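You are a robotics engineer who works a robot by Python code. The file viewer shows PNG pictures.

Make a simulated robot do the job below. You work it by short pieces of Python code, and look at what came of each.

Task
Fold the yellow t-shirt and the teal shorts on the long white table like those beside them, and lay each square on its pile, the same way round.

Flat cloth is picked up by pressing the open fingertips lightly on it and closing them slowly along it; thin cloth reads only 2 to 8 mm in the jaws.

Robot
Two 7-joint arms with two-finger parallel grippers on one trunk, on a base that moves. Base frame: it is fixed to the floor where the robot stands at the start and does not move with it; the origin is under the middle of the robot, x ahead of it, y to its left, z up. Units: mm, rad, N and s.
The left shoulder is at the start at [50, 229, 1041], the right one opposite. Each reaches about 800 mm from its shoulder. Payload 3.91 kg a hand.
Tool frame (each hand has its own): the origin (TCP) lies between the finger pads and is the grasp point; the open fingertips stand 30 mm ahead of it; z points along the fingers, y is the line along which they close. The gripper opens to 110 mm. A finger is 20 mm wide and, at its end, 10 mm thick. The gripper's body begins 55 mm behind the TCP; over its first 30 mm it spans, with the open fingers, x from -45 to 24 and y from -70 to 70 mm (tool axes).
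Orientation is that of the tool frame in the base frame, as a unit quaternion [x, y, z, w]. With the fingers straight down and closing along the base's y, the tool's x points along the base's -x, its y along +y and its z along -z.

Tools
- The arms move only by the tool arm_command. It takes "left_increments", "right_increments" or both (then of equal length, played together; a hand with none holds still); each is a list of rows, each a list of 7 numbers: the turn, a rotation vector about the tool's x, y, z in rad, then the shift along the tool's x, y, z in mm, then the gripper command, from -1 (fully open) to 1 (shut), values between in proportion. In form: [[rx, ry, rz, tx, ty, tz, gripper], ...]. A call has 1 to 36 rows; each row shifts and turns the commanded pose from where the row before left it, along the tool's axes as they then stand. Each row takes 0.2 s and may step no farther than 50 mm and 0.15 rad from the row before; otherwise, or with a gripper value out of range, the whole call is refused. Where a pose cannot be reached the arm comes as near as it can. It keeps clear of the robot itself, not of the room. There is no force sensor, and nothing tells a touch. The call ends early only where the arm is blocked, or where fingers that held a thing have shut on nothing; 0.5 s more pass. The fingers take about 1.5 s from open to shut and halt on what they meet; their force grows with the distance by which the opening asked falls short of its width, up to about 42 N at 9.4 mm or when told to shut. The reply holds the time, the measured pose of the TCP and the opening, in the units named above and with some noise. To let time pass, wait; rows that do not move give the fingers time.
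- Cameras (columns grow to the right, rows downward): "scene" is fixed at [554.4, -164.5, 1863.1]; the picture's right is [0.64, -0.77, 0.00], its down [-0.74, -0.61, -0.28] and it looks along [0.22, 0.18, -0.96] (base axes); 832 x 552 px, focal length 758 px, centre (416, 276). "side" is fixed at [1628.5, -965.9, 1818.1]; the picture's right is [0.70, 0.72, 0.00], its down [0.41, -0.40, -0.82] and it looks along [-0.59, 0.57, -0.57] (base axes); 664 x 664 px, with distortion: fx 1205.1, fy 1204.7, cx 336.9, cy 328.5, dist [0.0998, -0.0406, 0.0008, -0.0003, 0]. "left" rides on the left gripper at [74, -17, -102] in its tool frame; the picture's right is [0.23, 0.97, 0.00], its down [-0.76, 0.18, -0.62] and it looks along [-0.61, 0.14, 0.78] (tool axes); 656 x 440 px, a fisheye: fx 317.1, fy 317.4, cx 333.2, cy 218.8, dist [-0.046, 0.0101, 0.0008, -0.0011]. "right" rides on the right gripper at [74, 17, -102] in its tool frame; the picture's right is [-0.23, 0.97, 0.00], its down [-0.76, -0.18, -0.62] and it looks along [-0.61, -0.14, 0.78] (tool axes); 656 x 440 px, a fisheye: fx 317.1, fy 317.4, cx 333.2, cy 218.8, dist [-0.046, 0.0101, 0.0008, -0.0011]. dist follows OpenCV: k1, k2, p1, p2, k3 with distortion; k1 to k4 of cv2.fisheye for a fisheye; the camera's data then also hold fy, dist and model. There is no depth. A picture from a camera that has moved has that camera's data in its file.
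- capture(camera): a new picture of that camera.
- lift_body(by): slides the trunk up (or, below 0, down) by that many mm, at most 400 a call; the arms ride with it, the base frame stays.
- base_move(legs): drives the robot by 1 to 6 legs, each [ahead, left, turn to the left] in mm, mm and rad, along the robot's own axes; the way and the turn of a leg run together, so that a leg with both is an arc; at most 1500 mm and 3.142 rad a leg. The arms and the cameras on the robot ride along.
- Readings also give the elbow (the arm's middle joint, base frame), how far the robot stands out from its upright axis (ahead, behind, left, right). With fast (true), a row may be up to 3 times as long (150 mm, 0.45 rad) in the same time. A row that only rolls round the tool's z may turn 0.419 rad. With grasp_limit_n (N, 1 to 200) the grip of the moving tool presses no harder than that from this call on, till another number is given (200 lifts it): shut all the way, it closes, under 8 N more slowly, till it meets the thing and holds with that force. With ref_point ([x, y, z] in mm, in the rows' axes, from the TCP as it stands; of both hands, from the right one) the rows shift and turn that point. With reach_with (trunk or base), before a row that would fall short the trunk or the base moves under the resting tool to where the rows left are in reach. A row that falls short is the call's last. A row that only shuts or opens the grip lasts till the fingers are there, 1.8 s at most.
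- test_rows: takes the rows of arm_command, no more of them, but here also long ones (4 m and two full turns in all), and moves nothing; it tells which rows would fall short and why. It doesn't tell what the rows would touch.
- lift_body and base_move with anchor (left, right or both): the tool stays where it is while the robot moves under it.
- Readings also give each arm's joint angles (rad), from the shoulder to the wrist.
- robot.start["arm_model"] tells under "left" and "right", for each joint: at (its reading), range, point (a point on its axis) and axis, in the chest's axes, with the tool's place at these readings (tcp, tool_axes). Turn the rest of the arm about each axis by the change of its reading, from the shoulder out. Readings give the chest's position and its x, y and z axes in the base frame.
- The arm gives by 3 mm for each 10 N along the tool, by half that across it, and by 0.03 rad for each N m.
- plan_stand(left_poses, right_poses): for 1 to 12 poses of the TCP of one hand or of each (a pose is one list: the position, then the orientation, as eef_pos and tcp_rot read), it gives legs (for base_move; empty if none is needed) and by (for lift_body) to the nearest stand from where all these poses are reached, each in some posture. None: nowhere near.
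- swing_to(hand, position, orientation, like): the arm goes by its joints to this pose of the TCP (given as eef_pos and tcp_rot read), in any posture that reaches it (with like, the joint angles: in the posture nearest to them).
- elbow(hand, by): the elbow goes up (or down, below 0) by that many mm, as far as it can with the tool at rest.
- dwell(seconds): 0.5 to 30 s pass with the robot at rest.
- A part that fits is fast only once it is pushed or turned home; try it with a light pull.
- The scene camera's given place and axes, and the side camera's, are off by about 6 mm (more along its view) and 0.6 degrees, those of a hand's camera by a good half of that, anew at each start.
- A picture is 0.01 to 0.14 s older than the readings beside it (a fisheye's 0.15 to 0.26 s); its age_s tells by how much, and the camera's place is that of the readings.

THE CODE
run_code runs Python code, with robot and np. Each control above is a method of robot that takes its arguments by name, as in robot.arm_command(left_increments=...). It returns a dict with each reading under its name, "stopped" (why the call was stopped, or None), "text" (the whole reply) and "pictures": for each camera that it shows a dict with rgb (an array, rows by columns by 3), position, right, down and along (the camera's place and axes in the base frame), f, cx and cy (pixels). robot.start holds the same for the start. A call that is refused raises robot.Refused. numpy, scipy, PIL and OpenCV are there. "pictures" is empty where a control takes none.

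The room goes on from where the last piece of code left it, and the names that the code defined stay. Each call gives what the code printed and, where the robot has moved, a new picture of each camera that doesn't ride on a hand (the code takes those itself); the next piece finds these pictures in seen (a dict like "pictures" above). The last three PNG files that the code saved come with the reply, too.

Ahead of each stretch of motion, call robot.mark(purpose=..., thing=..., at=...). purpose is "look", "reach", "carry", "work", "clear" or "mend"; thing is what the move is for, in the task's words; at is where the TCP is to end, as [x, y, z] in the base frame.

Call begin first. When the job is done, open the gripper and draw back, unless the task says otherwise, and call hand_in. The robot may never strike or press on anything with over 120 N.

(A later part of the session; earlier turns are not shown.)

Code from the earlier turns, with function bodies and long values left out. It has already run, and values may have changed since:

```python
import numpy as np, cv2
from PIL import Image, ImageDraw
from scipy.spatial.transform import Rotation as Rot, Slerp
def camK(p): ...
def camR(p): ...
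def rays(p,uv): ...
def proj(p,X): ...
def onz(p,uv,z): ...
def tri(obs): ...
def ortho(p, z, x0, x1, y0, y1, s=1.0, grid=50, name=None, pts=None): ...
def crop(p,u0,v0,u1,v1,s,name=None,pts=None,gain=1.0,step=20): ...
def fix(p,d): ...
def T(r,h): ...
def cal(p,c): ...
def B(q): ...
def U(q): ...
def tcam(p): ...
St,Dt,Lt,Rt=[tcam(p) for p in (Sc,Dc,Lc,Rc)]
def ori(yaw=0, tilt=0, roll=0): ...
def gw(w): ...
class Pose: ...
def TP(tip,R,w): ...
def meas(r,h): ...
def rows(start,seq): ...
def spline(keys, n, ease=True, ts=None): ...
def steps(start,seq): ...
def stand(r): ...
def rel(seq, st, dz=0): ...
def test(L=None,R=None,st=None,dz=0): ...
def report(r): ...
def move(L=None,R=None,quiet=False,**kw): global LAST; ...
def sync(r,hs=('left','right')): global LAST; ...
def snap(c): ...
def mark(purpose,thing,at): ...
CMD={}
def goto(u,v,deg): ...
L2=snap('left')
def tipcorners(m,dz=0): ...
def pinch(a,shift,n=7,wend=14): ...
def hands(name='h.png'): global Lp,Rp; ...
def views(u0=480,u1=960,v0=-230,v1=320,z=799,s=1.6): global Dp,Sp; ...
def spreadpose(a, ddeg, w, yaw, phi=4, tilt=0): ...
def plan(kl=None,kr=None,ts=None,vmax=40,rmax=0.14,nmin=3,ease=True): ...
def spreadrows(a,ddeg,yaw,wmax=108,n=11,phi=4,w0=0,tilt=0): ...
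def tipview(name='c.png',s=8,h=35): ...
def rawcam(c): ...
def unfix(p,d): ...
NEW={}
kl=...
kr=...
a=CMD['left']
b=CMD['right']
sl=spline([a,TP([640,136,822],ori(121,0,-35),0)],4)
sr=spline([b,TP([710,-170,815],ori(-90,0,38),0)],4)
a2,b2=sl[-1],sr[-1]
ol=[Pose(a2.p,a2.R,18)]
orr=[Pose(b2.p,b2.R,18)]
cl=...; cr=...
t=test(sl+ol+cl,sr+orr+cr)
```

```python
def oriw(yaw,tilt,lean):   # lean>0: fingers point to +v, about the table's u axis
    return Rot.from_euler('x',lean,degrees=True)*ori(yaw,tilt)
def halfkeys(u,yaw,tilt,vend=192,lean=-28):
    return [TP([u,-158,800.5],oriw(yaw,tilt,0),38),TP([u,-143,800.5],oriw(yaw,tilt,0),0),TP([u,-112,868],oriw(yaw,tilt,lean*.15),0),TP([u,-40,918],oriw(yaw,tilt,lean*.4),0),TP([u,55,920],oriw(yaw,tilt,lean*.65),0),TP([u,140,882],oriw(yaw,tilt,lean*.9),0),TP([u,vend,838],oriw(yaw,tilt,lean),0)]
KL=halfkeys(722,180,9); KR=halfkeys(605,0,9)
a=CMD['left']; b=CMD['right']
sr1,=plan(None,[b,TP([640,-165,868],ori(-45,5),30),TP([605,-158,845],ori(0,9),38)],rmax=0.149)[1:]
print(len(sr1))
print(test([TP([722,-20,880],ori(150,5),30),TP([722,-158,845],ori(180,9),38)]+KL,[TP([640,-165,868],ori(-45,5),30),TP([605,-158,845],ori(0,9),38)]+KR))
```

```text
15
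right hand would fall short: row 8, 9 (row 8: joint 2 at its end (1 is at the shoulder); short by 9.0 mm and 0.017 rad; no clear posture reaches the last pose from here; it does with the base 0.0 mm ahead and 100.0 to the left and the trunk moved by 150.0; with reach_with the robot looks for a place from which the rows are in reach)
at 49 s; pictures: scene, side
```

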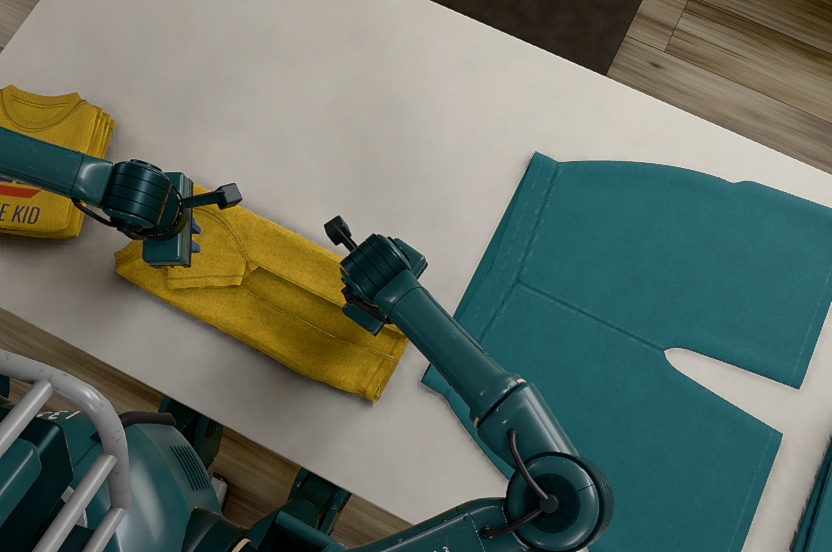

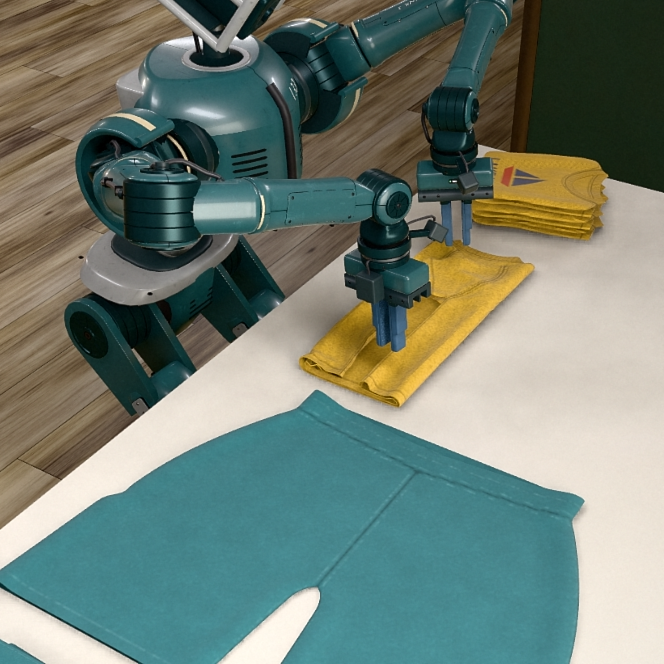

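```python
preL=[TP([722,-20,880],ori(150,5),30),TP([722,-158,845],ori(180,9),38)]; preR=[TP([640,-165,868],ori(-45,5),30),TP([605,-158,845],ori(0,9),38)]
for lean,tl,tr in [(-20,9,9),(-20,16,2),(-12,9,9),(-28,18,0)]:
    print(lean,tl,tr,test(preL+halfkeys(722,180,tl,200,lean),preR+halfkeys(605,0,tr,200,lean))[:150])
for st in [(205,90,0),(230,110,0),(205,120,0)]:
    KL=halfkeys(722,180,9,205,-33); KR=halfkeys(605,0,9,205,-33)
    print(st,test(rel(KL[3:],st),rel(KR[3:],st))[:200])
H=18.9; hd_=np.array([np.cos(np.radians(H)),np.sin(np.radians(H)),0])
def pil(s,z,lat=196.4): return hd_*s+np.array([-hd_[1],hd_[0],0])*lat+[0,0,z]
def oriH(lean): # closing axis along the pile's heading; lean>0: fingers point along the heading
    return ori(H+90,0,-lean)
ck=[TP([662,50,805],ori(0),40),TP([662,130,1000],ori(10),0),TP([760,330,1090],ori(70),0),TP(pil(900,1075),oriH(15),0),TP(pil(780,1000),oriH(28),0),TP(pil(690,875),oriH(35),0)]
for st in [(285,10,0),(205,90,0),(230,110,0),(180,90,0)]:
    print(st,test(rel([TP([662,50,900],ori(90),40)]+ck,st),rel([TP([600,-200,950],ori(-45),40)]*7,st))[:200])
```

```text
-20 9 9 right hand would fall short: row 9 (row 9: the arm would meet the robot's body; short by 75.0 mm and 0.035 rad; no clear posture reaches the last pose
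-20 16 2 left hand would fall short: row 3 (row 3: joint 2 at its end (1 is at the shoulder); short by 23.0 mm and 0.07 rad; another posture of the arm reaches
-12 9 9 right hand would fall short: row 9 (row 9: joint 2 at its end (1 is at the shoulder); short by 28.0 mm and 0.0 rad; no clear posture reaches the last 
-28 18 0 left hand would fall short: row 3 (row 3: joint 2 at its end (1 is at the shoulder); short by 29.0 mm and 0.087 rad; another posture of the arm reache
(205, 90, 0) right hand would fall short: row 4 (row 4: joint 2, 6 at its end (1 is at the shoulder); short by 22.0 mm and 0.017 rad; no clear posture reaches the last pose from here; it does with the base 71.0 mm
(230, 110, 0) every row is in reach
(205, 120, 0) left hand would fall short: row 1 (row 1: joint 2 at its end (1 is at the shoulder); short by 9.0 mm and 0.035 rad; another posture of the arm reaches the last pose; with reach_with the robot looks fo
(285, 10, 0) left hand would fall short: row 7 (row 7: joint 4 at its end (1 is at the shoulder); short by 47.0 mm and 0.035 rad; the last pose is in reach with the trunk moved by -150.0 mm; with reach_with the ro
(205, 90, 0) left hand would fall short: row 7 (row 7: joint 4 at its end (1 is at the shoulder); short by 3.0 mm and 0.0 rad; the last pose is in reach with the trunk moved by -50.0 mm; with reach_with the robot 
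(230, 110, 0) left hand would fall short: row 7 (row 7: joint 4 at its end (1 is at the shoulder); short by 38.0 mm and 0.035 rad; the last pose is in reach with the trunk moved by -100.0 mm; with reach_with the ro
(180, 90, 0) every row is in reach
at 49 s; pictures: scene, side
```

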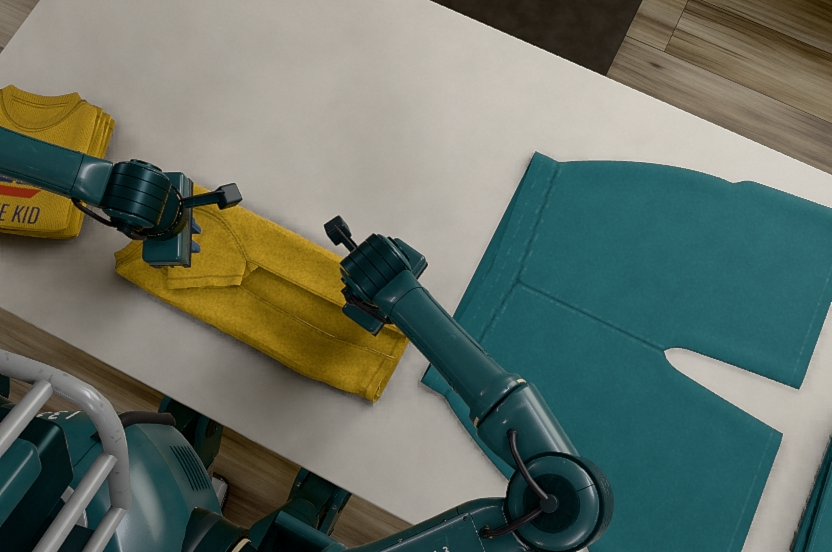

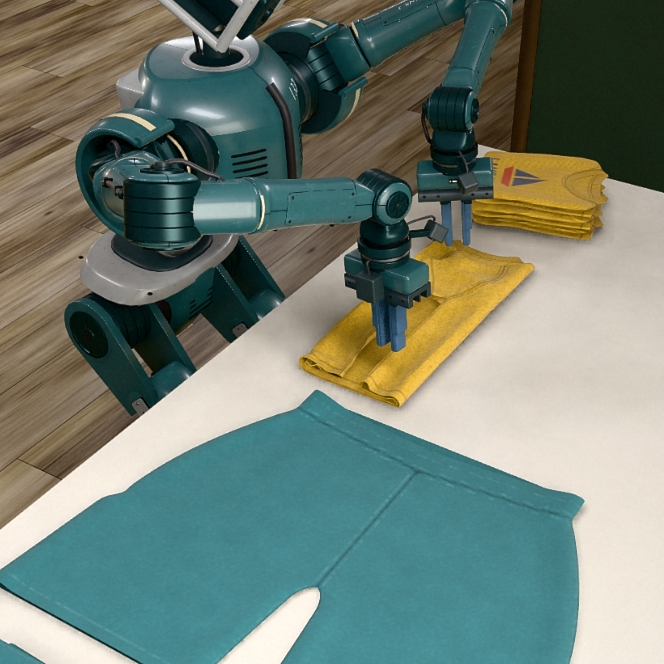

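```python
a=CMD['left']; b=CMD['right']
kl=[a,TP([728,-10,878],ori(150,6),28),TP([723,-158,842],ori(180,9),38)]
kr=[b,TP([625,-160,868],ori(-50,8),28),TP([605,-158,842],ori(0,9),38)]
sl,sr=plan(kl,kr,ts=[0,1,2],rmax=0.149)
KL=halfkeys(723,180,9,205,-33); KR=halfkeys(605,0,9,205,-33)
t=test(sl+KL[:5],sr+KR[:5]); print(len(sl),t)
if t.startswith('every'):
    mark('reach','yellow t-shirt',sl[-1].p); r=move(sl,sr); hands(); views(500,820)
    ml,mr=meas(LAST,'left'),meas(LAST,'right')
    Image.fromarray(np.hstack([ortho(Lp,808,560,780,-230,-60,4,25,pts=tipcorners(ml)),ortho(Rp,808,560,780,-230,-60,4,25,pts=tipcorners(mr))])).save('c.png')
```

```text
15 every row is in reach
t 53.0 stopped None stand [285.   10.9  -0.4] chest z 1040.9
left tip [ 723.3 -157.6  842.9] z-axis [-16.  -0. -99.] y-axis [   0. -100.   -0.] w 36.9 | err [0.3 0.4 0.9] rot 0.003 | q [1.79, -0.41, -1.93, 0.74, -0.96, 1.5, 1.08] elb [ 604.2   98.6 1093.9]
right tip [ 605.4 -158.2  842.8] z-axis [ 16.  -0. -99.] y-axis [  0. 100.  -0.] w 37.4 | err [ 0.4 -0.2  0.8] rot 0.004 | q [2.05, 0.88, -2.0, 2.44, -1.57, 1.31, -1.63] elb [ 520.6 -444.7 1132. ]
at 53 s; pictures: scene, side, h.png, a.png, c.png
```

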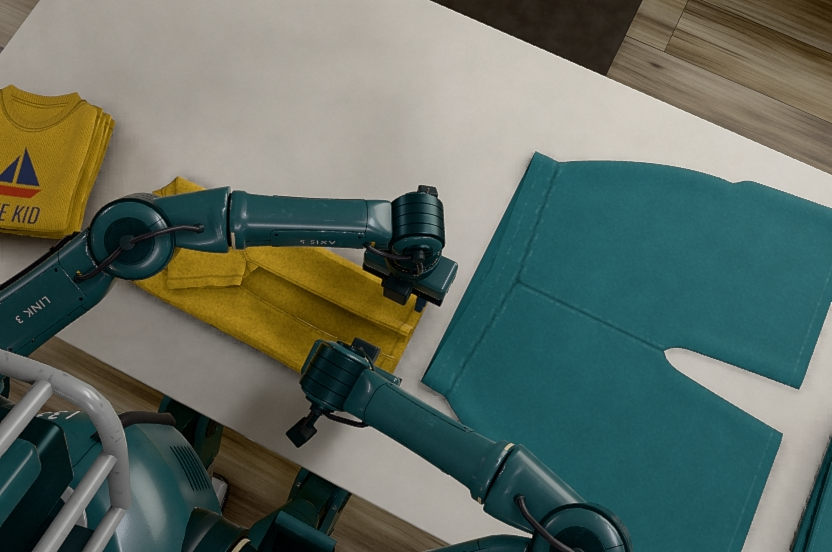

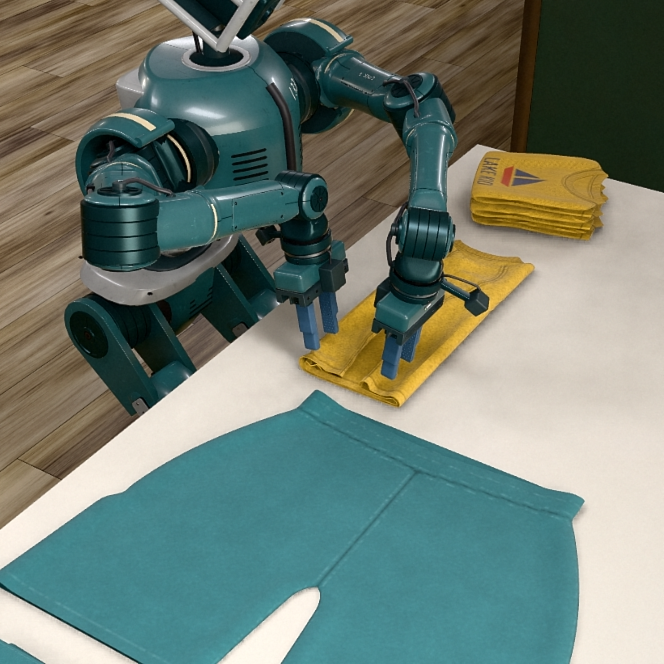

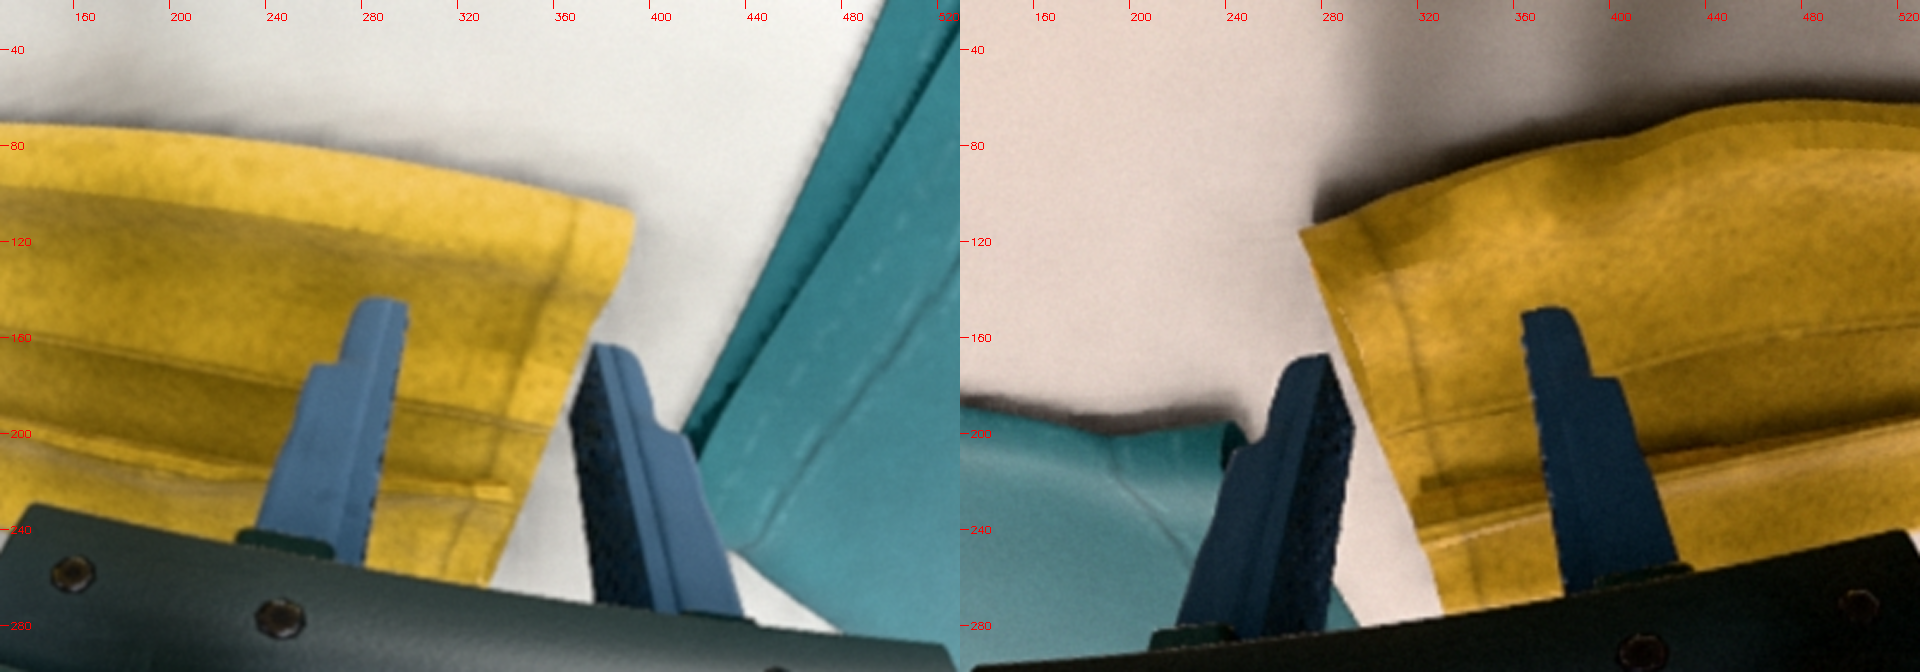

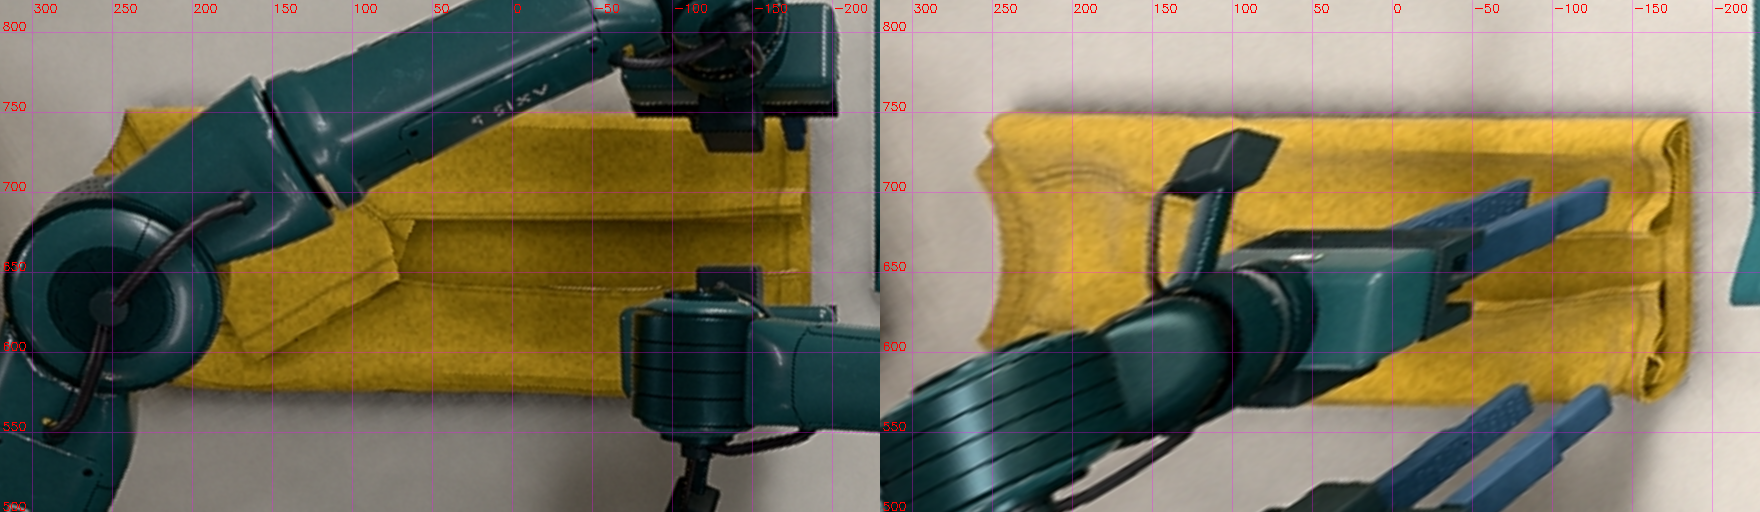

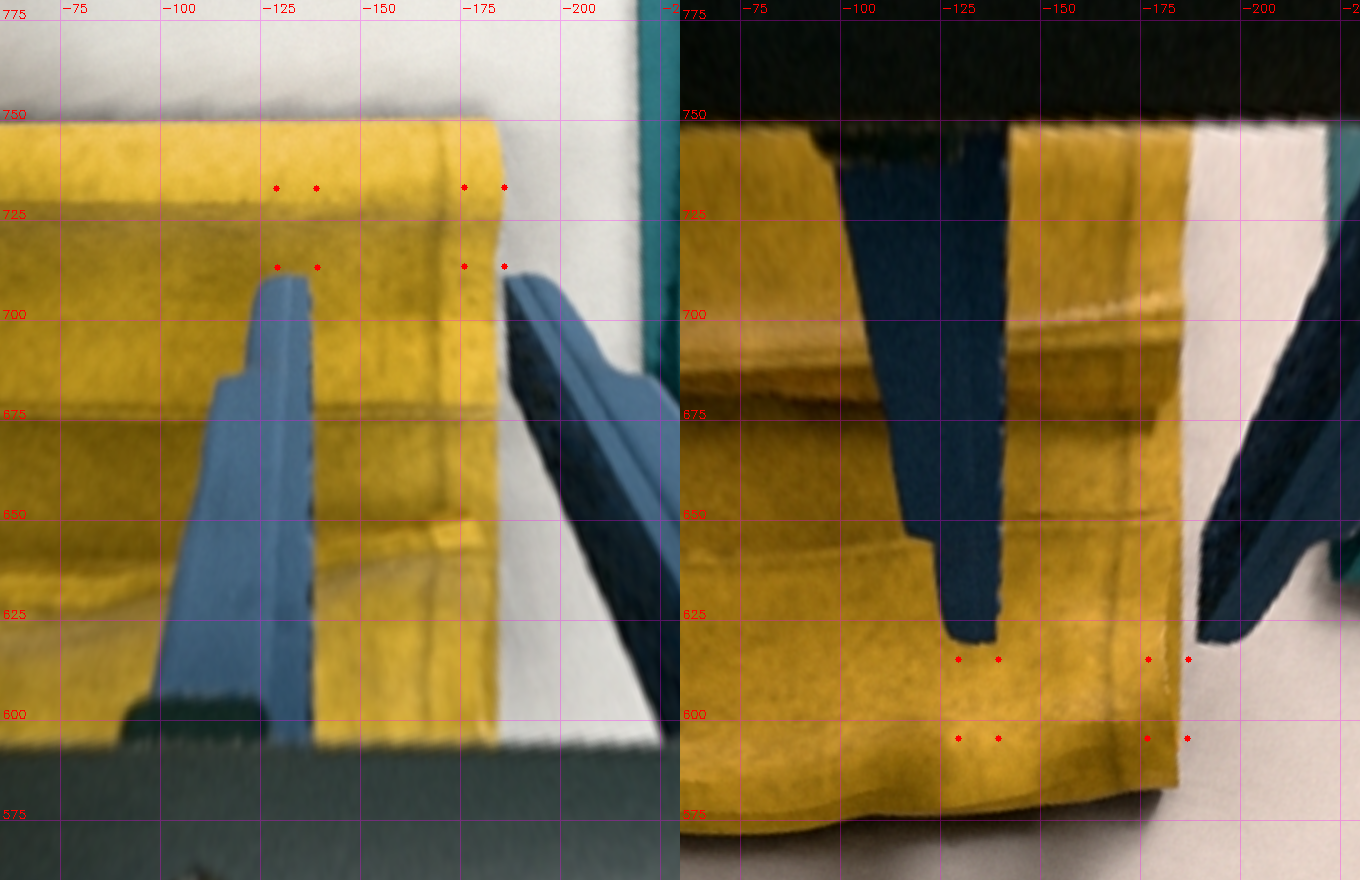

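```python
gl=TP([720,-157,800.5],ori(180,9),38); gr=TP([610,-156,800.5],ori(0,9),38)
sl=spline([CMD['left'],gl],5); sr=spline([CMD['right'],gr],5)
t=test(sl,sr); print(t)
if t.startswith('every'):
    mark('reach','yellow t-shirt',gl.p); r=move(sl,sr)
    e=[meas(r,h).tip[2]-CMD[h].tip[2] for h in ('left','right')]
    if min(e)>1.5 and max(e)<6:
        mark('work','yellow t-shirt',gl.p)
        r=move(pinch(gl,[0,15,0],n=6),pinch(gr,[0,15,0],n=6))
    hands(); views(500,820)
```

```text
every row is in reach
t 54.4 stopped None stand [284.9  10.8  -0.5] chest z 1041.2
left tip [ 720.3 -156.7  803.4] z-axis [-15.  -0. -99.] y-axis [   0. -100.    0.] w 36.9 | err [0.3 0.3 2.9] rot 0.006 | q [1.72, -0.4, -1.97, 0.78, -1.0, 1.43, 1.09] elb [ 607.5  100.9 1075. ]
right tip [ 610.3 -155.6  803.8] z-axis [ 16.  -0. -99.] y-axis [  0. 100.  -0.] w 37.7 | err [0.3 0.4 3.3] rot 0.007 | q [1.95, 0.84, -2.06, 2.42, -1.72, 1.26, -1.58] elb [ 537.6 -438.3 1112.9]
t 56.2 stopped None stand [284.9  10.8  -0.5] chest z 1040.9
left tip [ 720.2 -142.6  803.3] z-axis [-15.  -0. -99.] y-axis [  -0. -100.    0.] w 7.5 | err [ 0.2 -0.6  2.8] rot 0.009 | q [1.74, -0.35, -1.97, 0.87, -1.0, 1.4, 1.11] elb [ 614.6  116.9 1082.3]
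right tip [ 610.7 -141.1  804. ] z-axis [ 16.   0. -99.] y-axis [ -0. 100.   0.] w 6.8 | err [ 0.7 -0.1  3.5] rot 0.008 | q [1.93, 0.79, -2.03, 2.41, -1.72, 1.25, -1.54] elb [ 548.9 -425.8 1114.1]
at 56 s; pictures: scene, side, h.png, a.png
```

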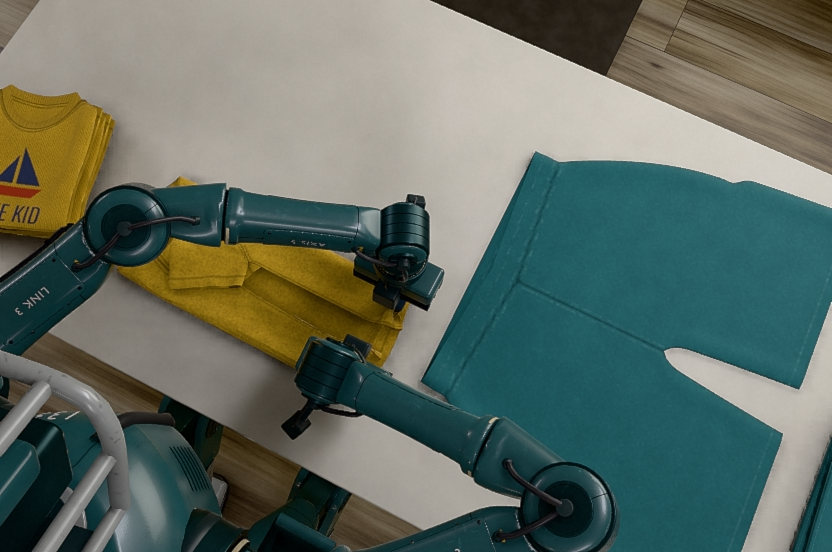

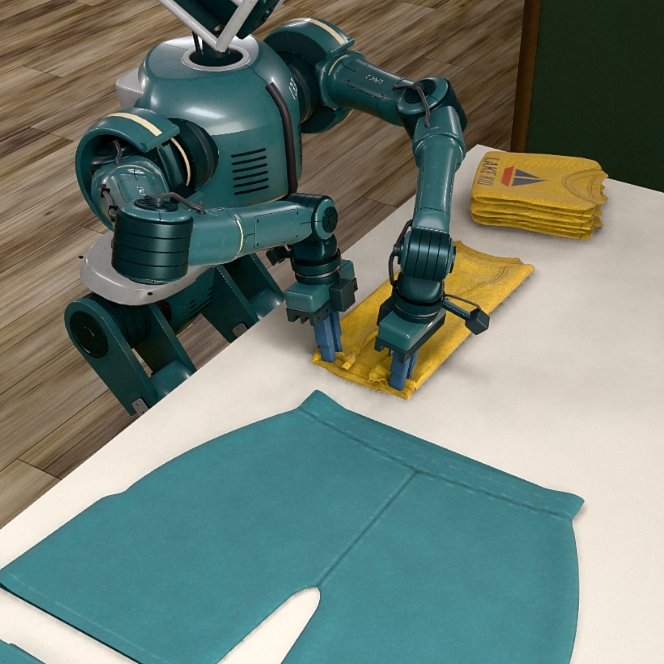

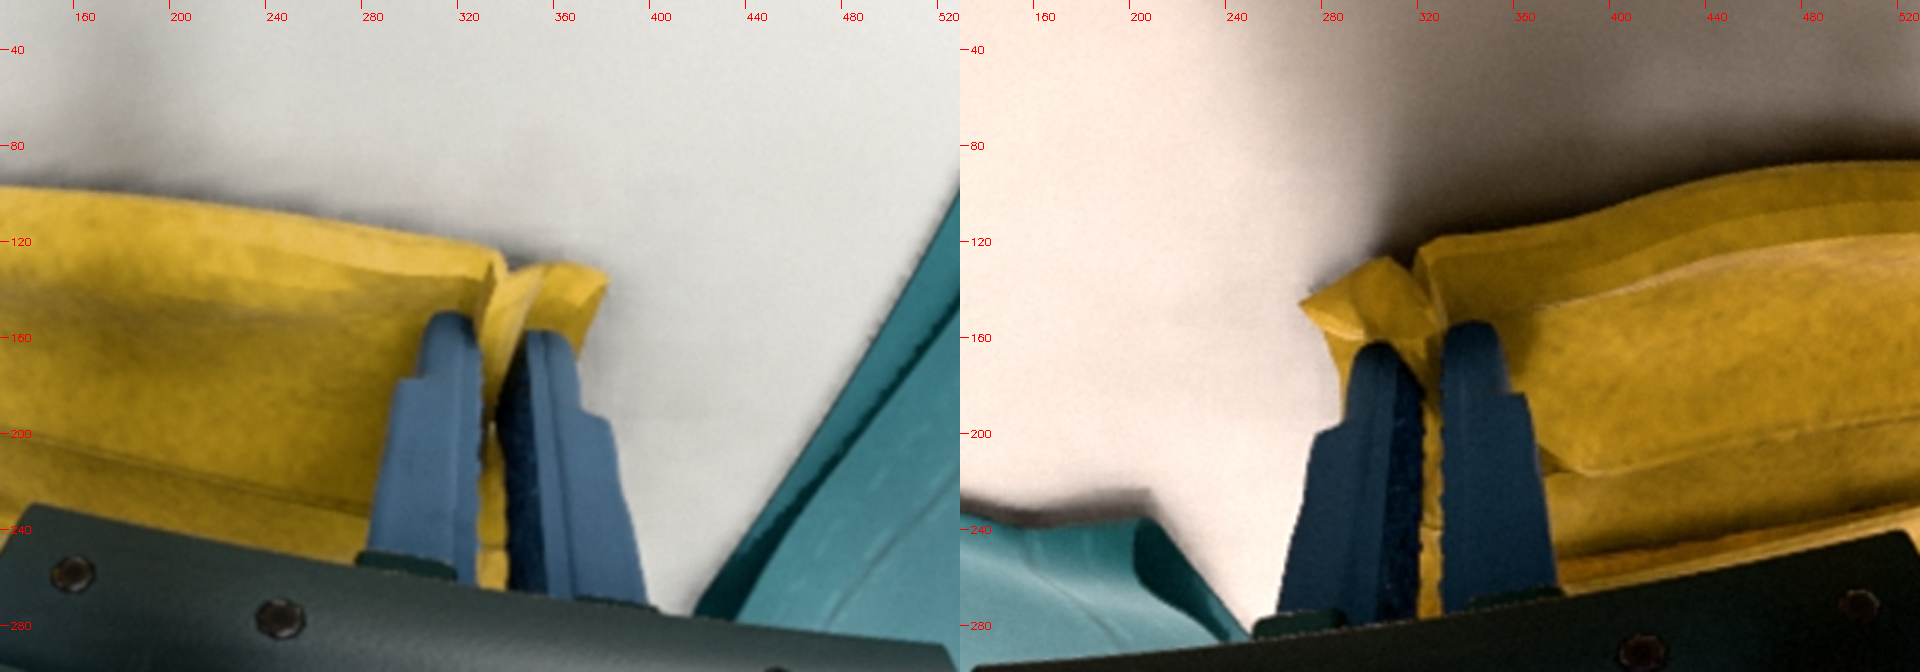

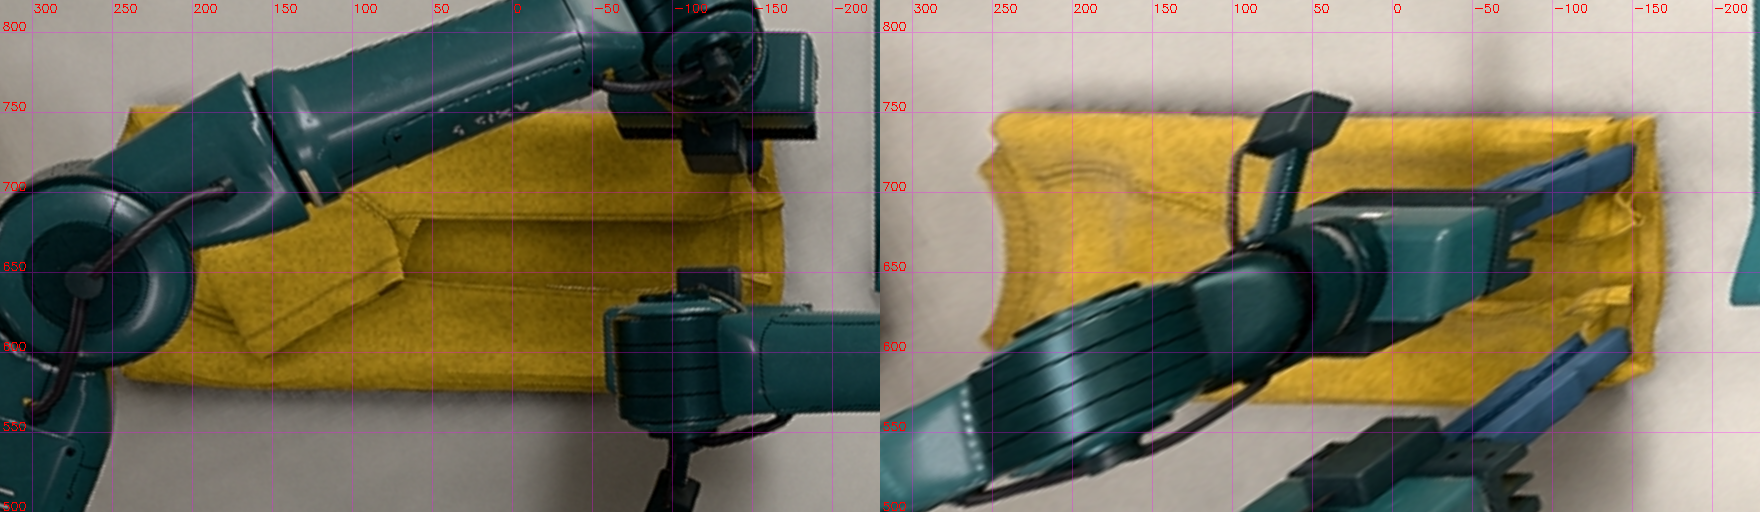

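```python
def hk(u,yaw,pts): return [TP([u,v,z],oriw(yaw,9,ln),0) for v,z,ln in pts]
p1=[(-120,866,-4),(-55,924,-11),(38,936,-19)]; p2=[(120,902,-27),(165,866,-31),(186,842,-33)]
sl,sr=plan([CMD['left']]+hk(720,180,p1),[CMD['right']]+hk(610,0,p1),vmax=28)
t=test(sl,sr); print(len(sl),t)
if t.startswith('every'):
    mark('work','yellow t-shirt',sl[-1].p); r=move(sl,sr); hands(); views(500,820)
    for st in [(225,110,0),(215,115,0),(205,125,0)]:
        e=[(205,838,-33)]
        print(st,test(rel(hk(720,180,p1[-1:]+p2+e),st),rel(hk(610,0,p1[-1:]+p2+e),st))[:200])
```

```text
13 every row is in reach
t 59.2 stopped None stand [285.   10.9  -0.5] chest z 1041.2
left tip [719.3  37.9 936.6] z-axis [-16. -32. -93.] y-axis [ -0. -95.  33.] w 7.0 | err [-0.7 -0.1  0.6] rot 0.002 | q [1.96, 0.48, -1.79, 1.61, -0.92, 1.32, 1.02] elb [ 597.1  365.4 1145.9]
right tip [610.5  38.5 936.2] z-axis [ 16. -32. -93.] y-axis [  0.  95. -32.] w 6.0 | err [0.5 0.5 0.2] rot 0.005 | q [2.17, -0.05, -1.74, 1.76, -1.12, 1.64, -1.48] elb [ 586.7 -183.  1213. ]
(225, 110, 0) every row is in reach
(215, 115, 0) every row is in reach
(205, 125, 0) every row is in reach
at 59 s; pictures: scene, side, h.png, a.png
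```

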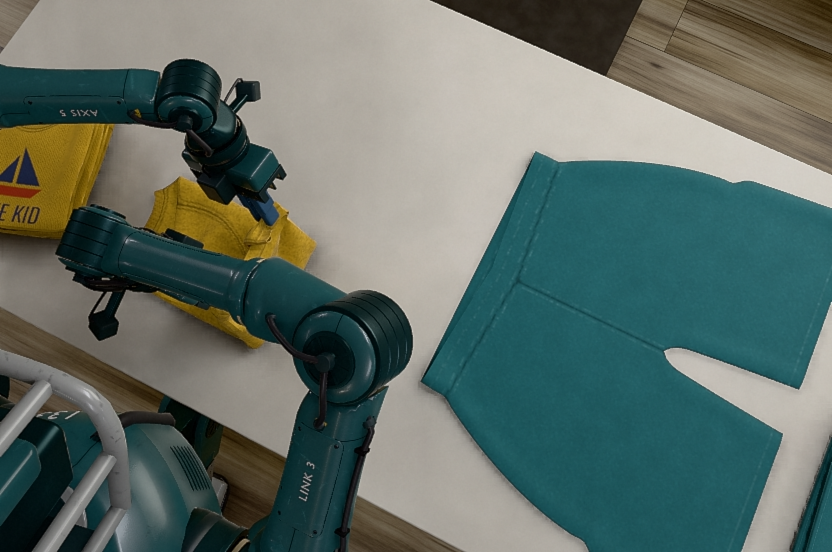

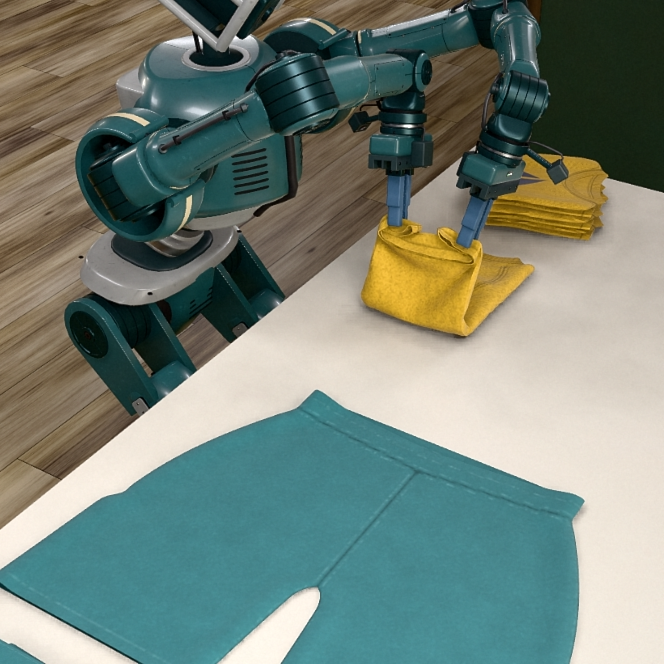

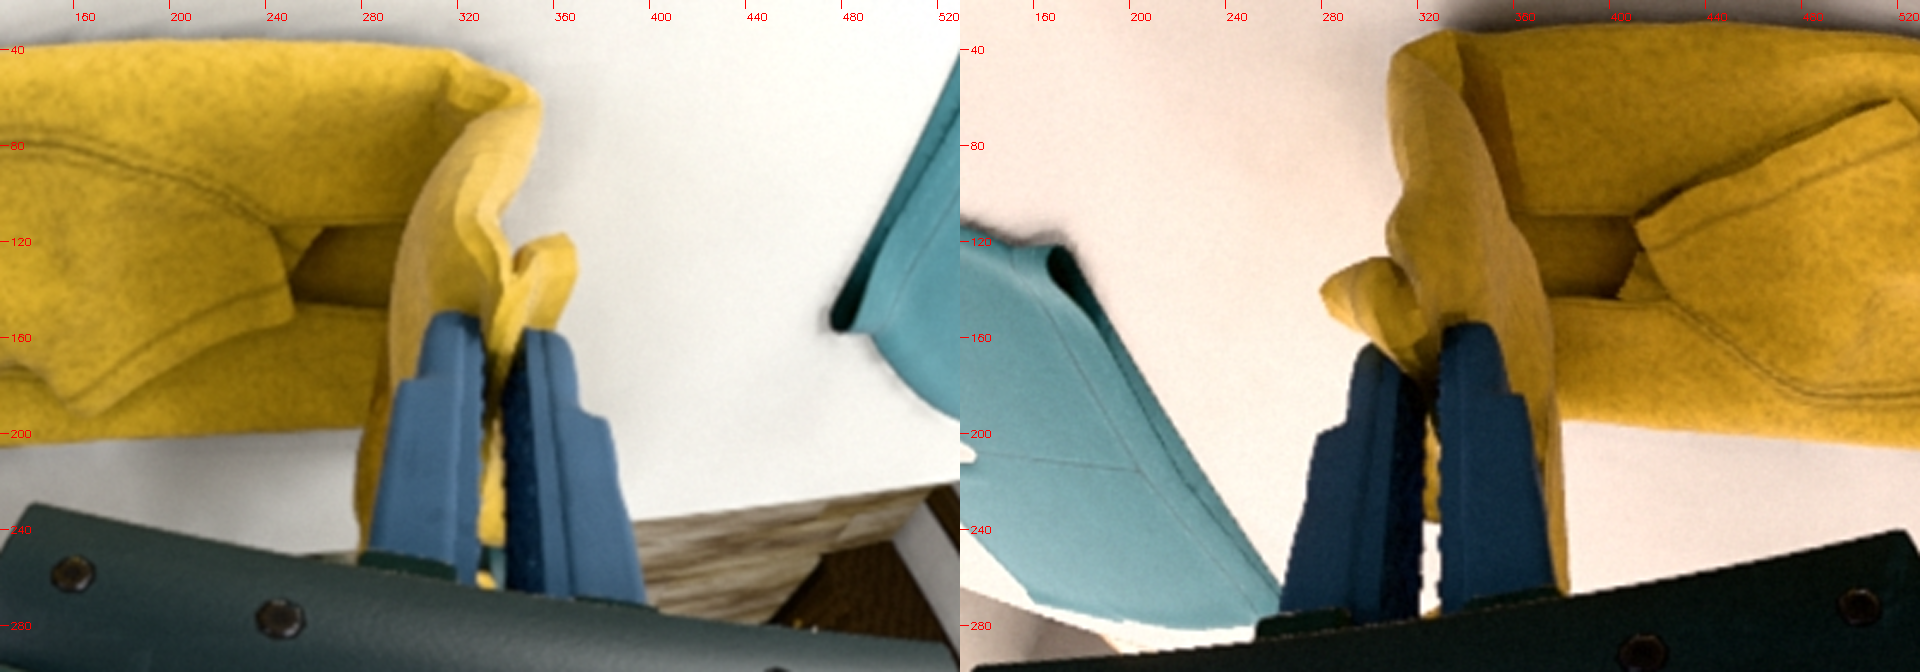

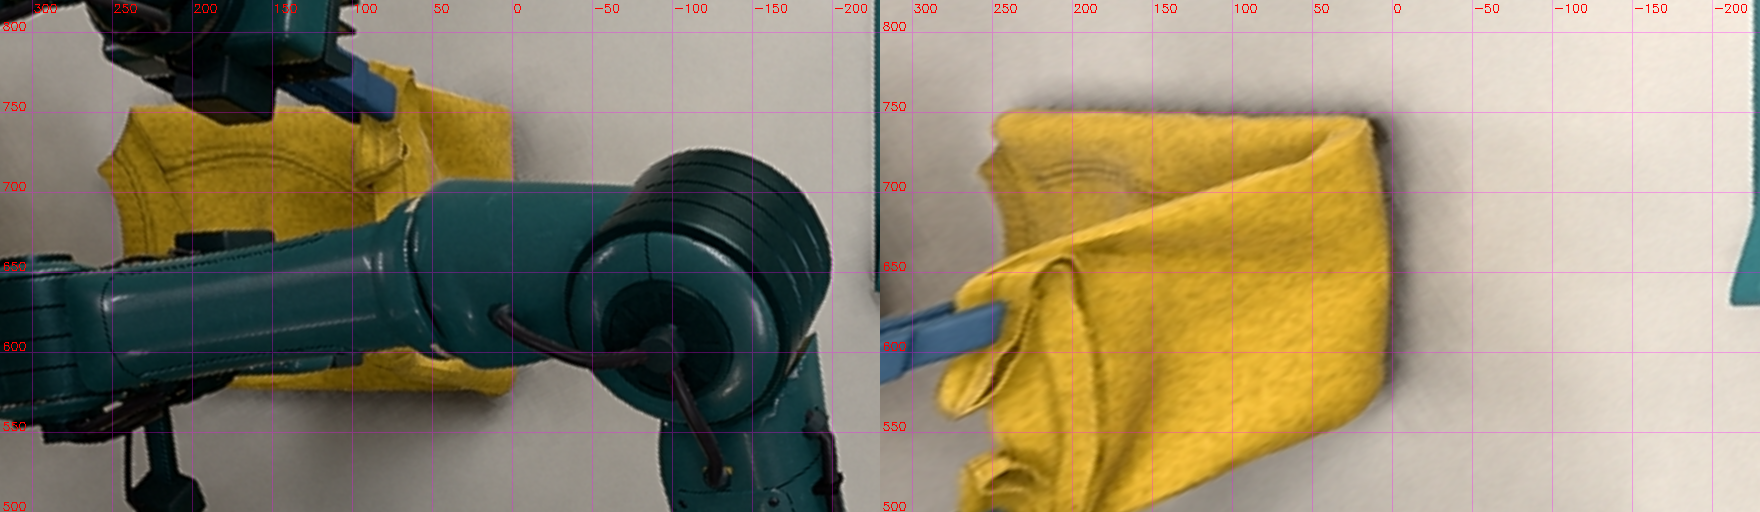

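```python
mark('work','yellow t-shirt',TP([720,186,842],oriw(180,9,-33),0).p)
r=robot.base_move(legs=[goto(205,120,0)],anchor='both'); LAST=r; report(r); sync(r)
sl,sr=plan([CMD['left']]+hk(720,180,p2),[CMD['right']]+hk(610,0,p2),vmax=26)
t=test(sl,sr); print(len(sl),t)
if t.startswith('every') and not r['stopped']:
    r=move(sl,sr); hands(); views(500,820)
```

```text
t 62.7 stopped None stand [205.3 116.7  -0. ] chest z 1041.7
left tip [720.   35.9 937.1] z-axis [-15. -32. -93.] y-axis [ -0. -95.  32.] w 7.0 | err [-0.  -2.1  1.1] rot 0.003 | q [1.85, -0.02, -1.75, 0.89, -0.91, 1.46, 0.84] elb [ 548.3  324.6 1123.7]
right tip [610.4  35.8 936.1] z-axis [ 16. -32. -93.] y-axis [  0.  95. -32.] w 6.0 | err [ 0.4 -2.2  0.1] rot 0.005 | q [2.14, 0.3, -1.87, 1.84, -1.27, 1.64, -1.74] elb [ 510.  -181.2 1201.1]
9 every row is in reach
t 65.1 stopped None stand [205.2 116.8  -0. ] chest z 1041.8
left tip [719.9 186.  842.1] z-axis [-16. -53. -83.] y-axis [ -0. -84.  54.] w 7.0 | err [-0.1 -0.   0.1] rot 0.006 | q [1.63, 0.55, -1.72, 1.31, -0.93, 1.23, 0.58] elb [ 523.5  492.8 1054.8]
right tip [610.1 186.1 841.5] z-axis [ 16. -53. -83.] y-axis [ -0.  84. -54.] w 3.9 | err [ 0.1  0.1 -0.5] rot 0.007 | q [1.89, -0.38, -1.98, 1.2, -1.31, 1.75, -1.73] elb [ 520.5   23.7 1121. ]
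at 66 s; pictures: scene, side, h.png, a.png
```

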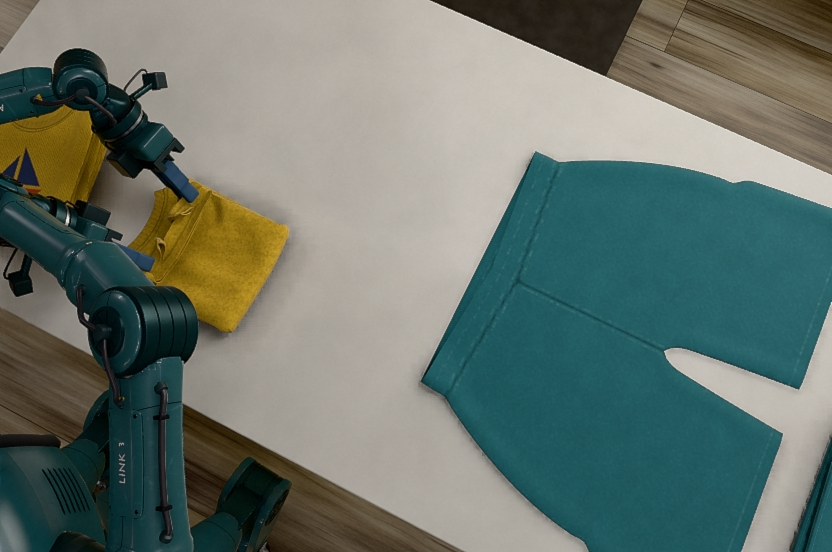

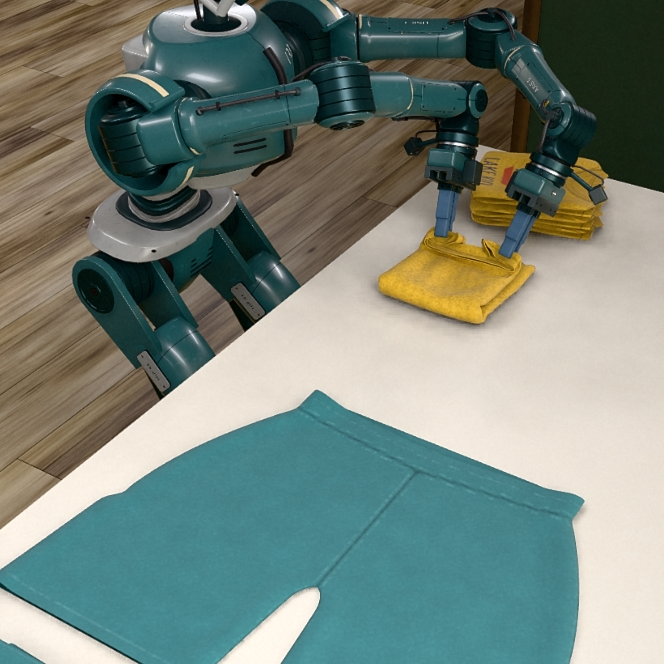

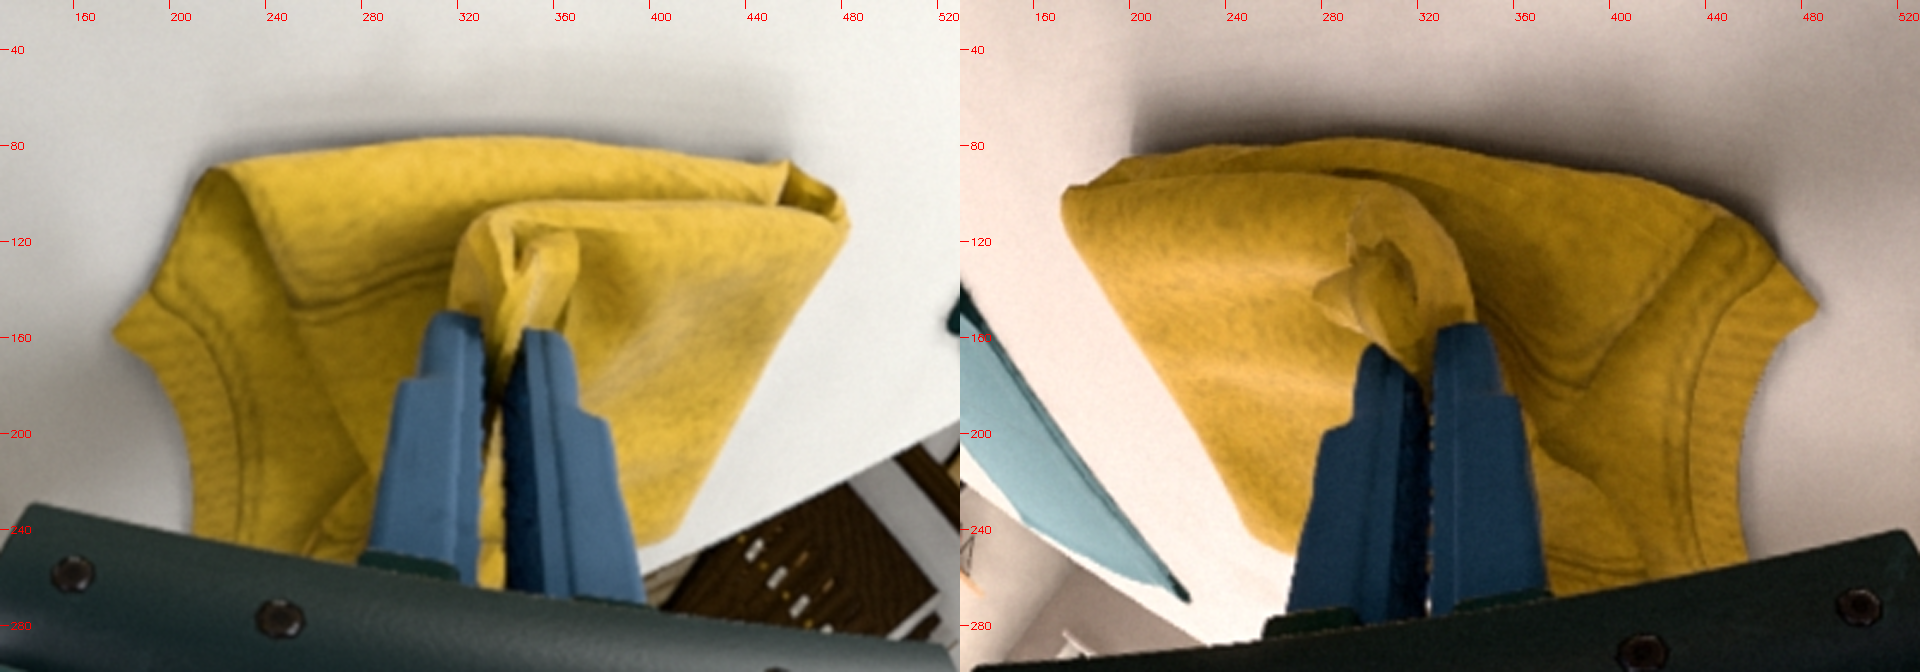

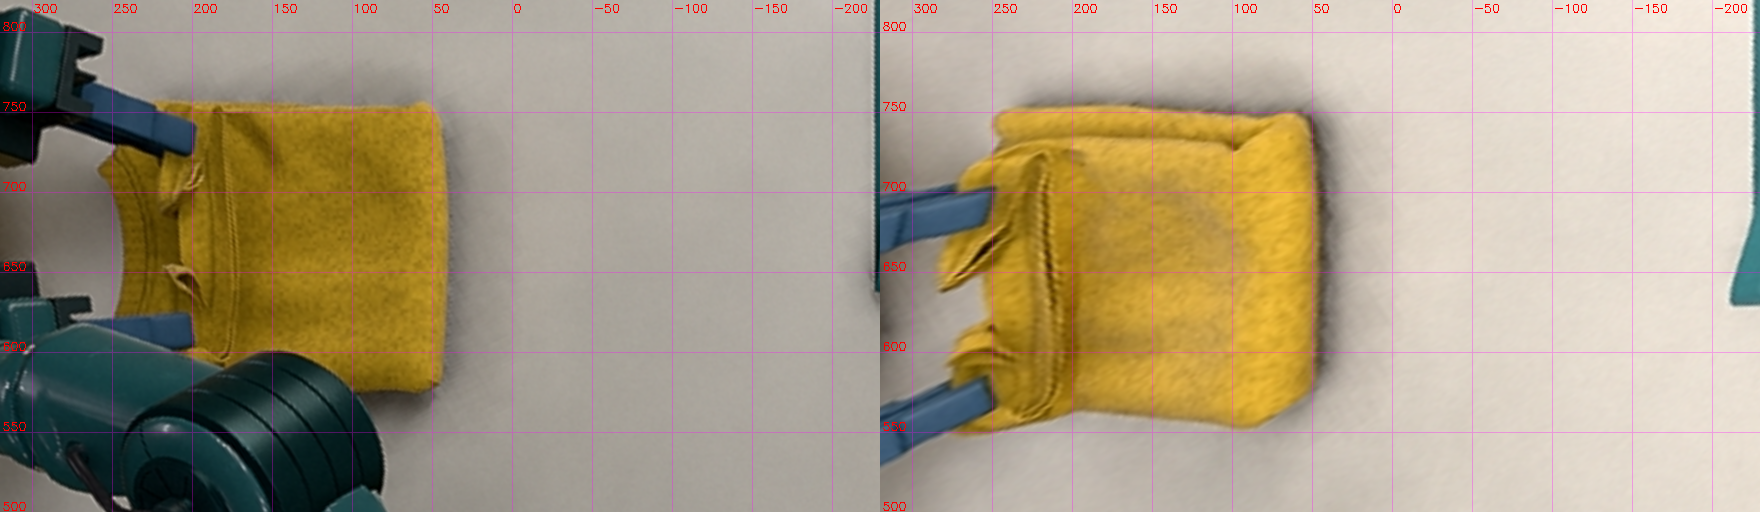

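```python
sl=spline([CMD['left']]+hk(720,180,[(190,830,-33)]),3); sr=spline([CMD['right']]+hk(610,0,[(190,830,-33)]),3)
a2,b2=sl[-1],sr[-1]
ol=[Pose(a2.p,a2.R,24)]; orr=[Pose(b2.p,b2.R,24)]
cl,cr=plan([ol[0],TP([720,212,850],oriw(180,9,-25),24),TP([722,205,895],oriw(176,7,-10),30)],[orr[0],TP([610,212,850],oriw(0,9,-25),24),TP([604,195,895],oriw(0,9,-10),30)],ts=[0,1,2.4],rmax=0.08)
t=test(sl+ol+cl,sr+orr+cr); print(t)
if t.startswith('every'):
    mark('work','yellow t-shirt',sl[-1].p); r=move(sl,sr,quiet=True)
    mark('clear','yellow t-shirt',cl[-1].p); r=move(ol+cl,orr+cr); hands(); views(540,800,-20,300,815,2.8)
```

```text
every row is in reach
t 73.1 stopped None stand [205.2 116.8  -0. ] chest z 1042.1
left tip [721.7 204.6 894.4] z-axis [-12. -16. -98.] y-axis [ -7. -98.  17.] w 29.9 | err [-0.3 -0.4 -0.6] rot 0.005 | q [1.87, 0.39, -1.85, 1.27, -1.06, 1.47, 0.74] elb [ 531.3  447.8 1123.1]
right tip [604.3 194.9 895.7] z-axis [ 16. -17. -97.] y-axis [ -0.  99. -17.] w 29.9 | err [ 0.3 -0.1  0.7] rot 0.006 | q [1.98, -0.09, -1.78, 1.51, -1.31, 1.54, -1.62] elb [ 534.8  -62.6 1161.1]
at 73 s; pictures: scene, side, h.png, a.png
```

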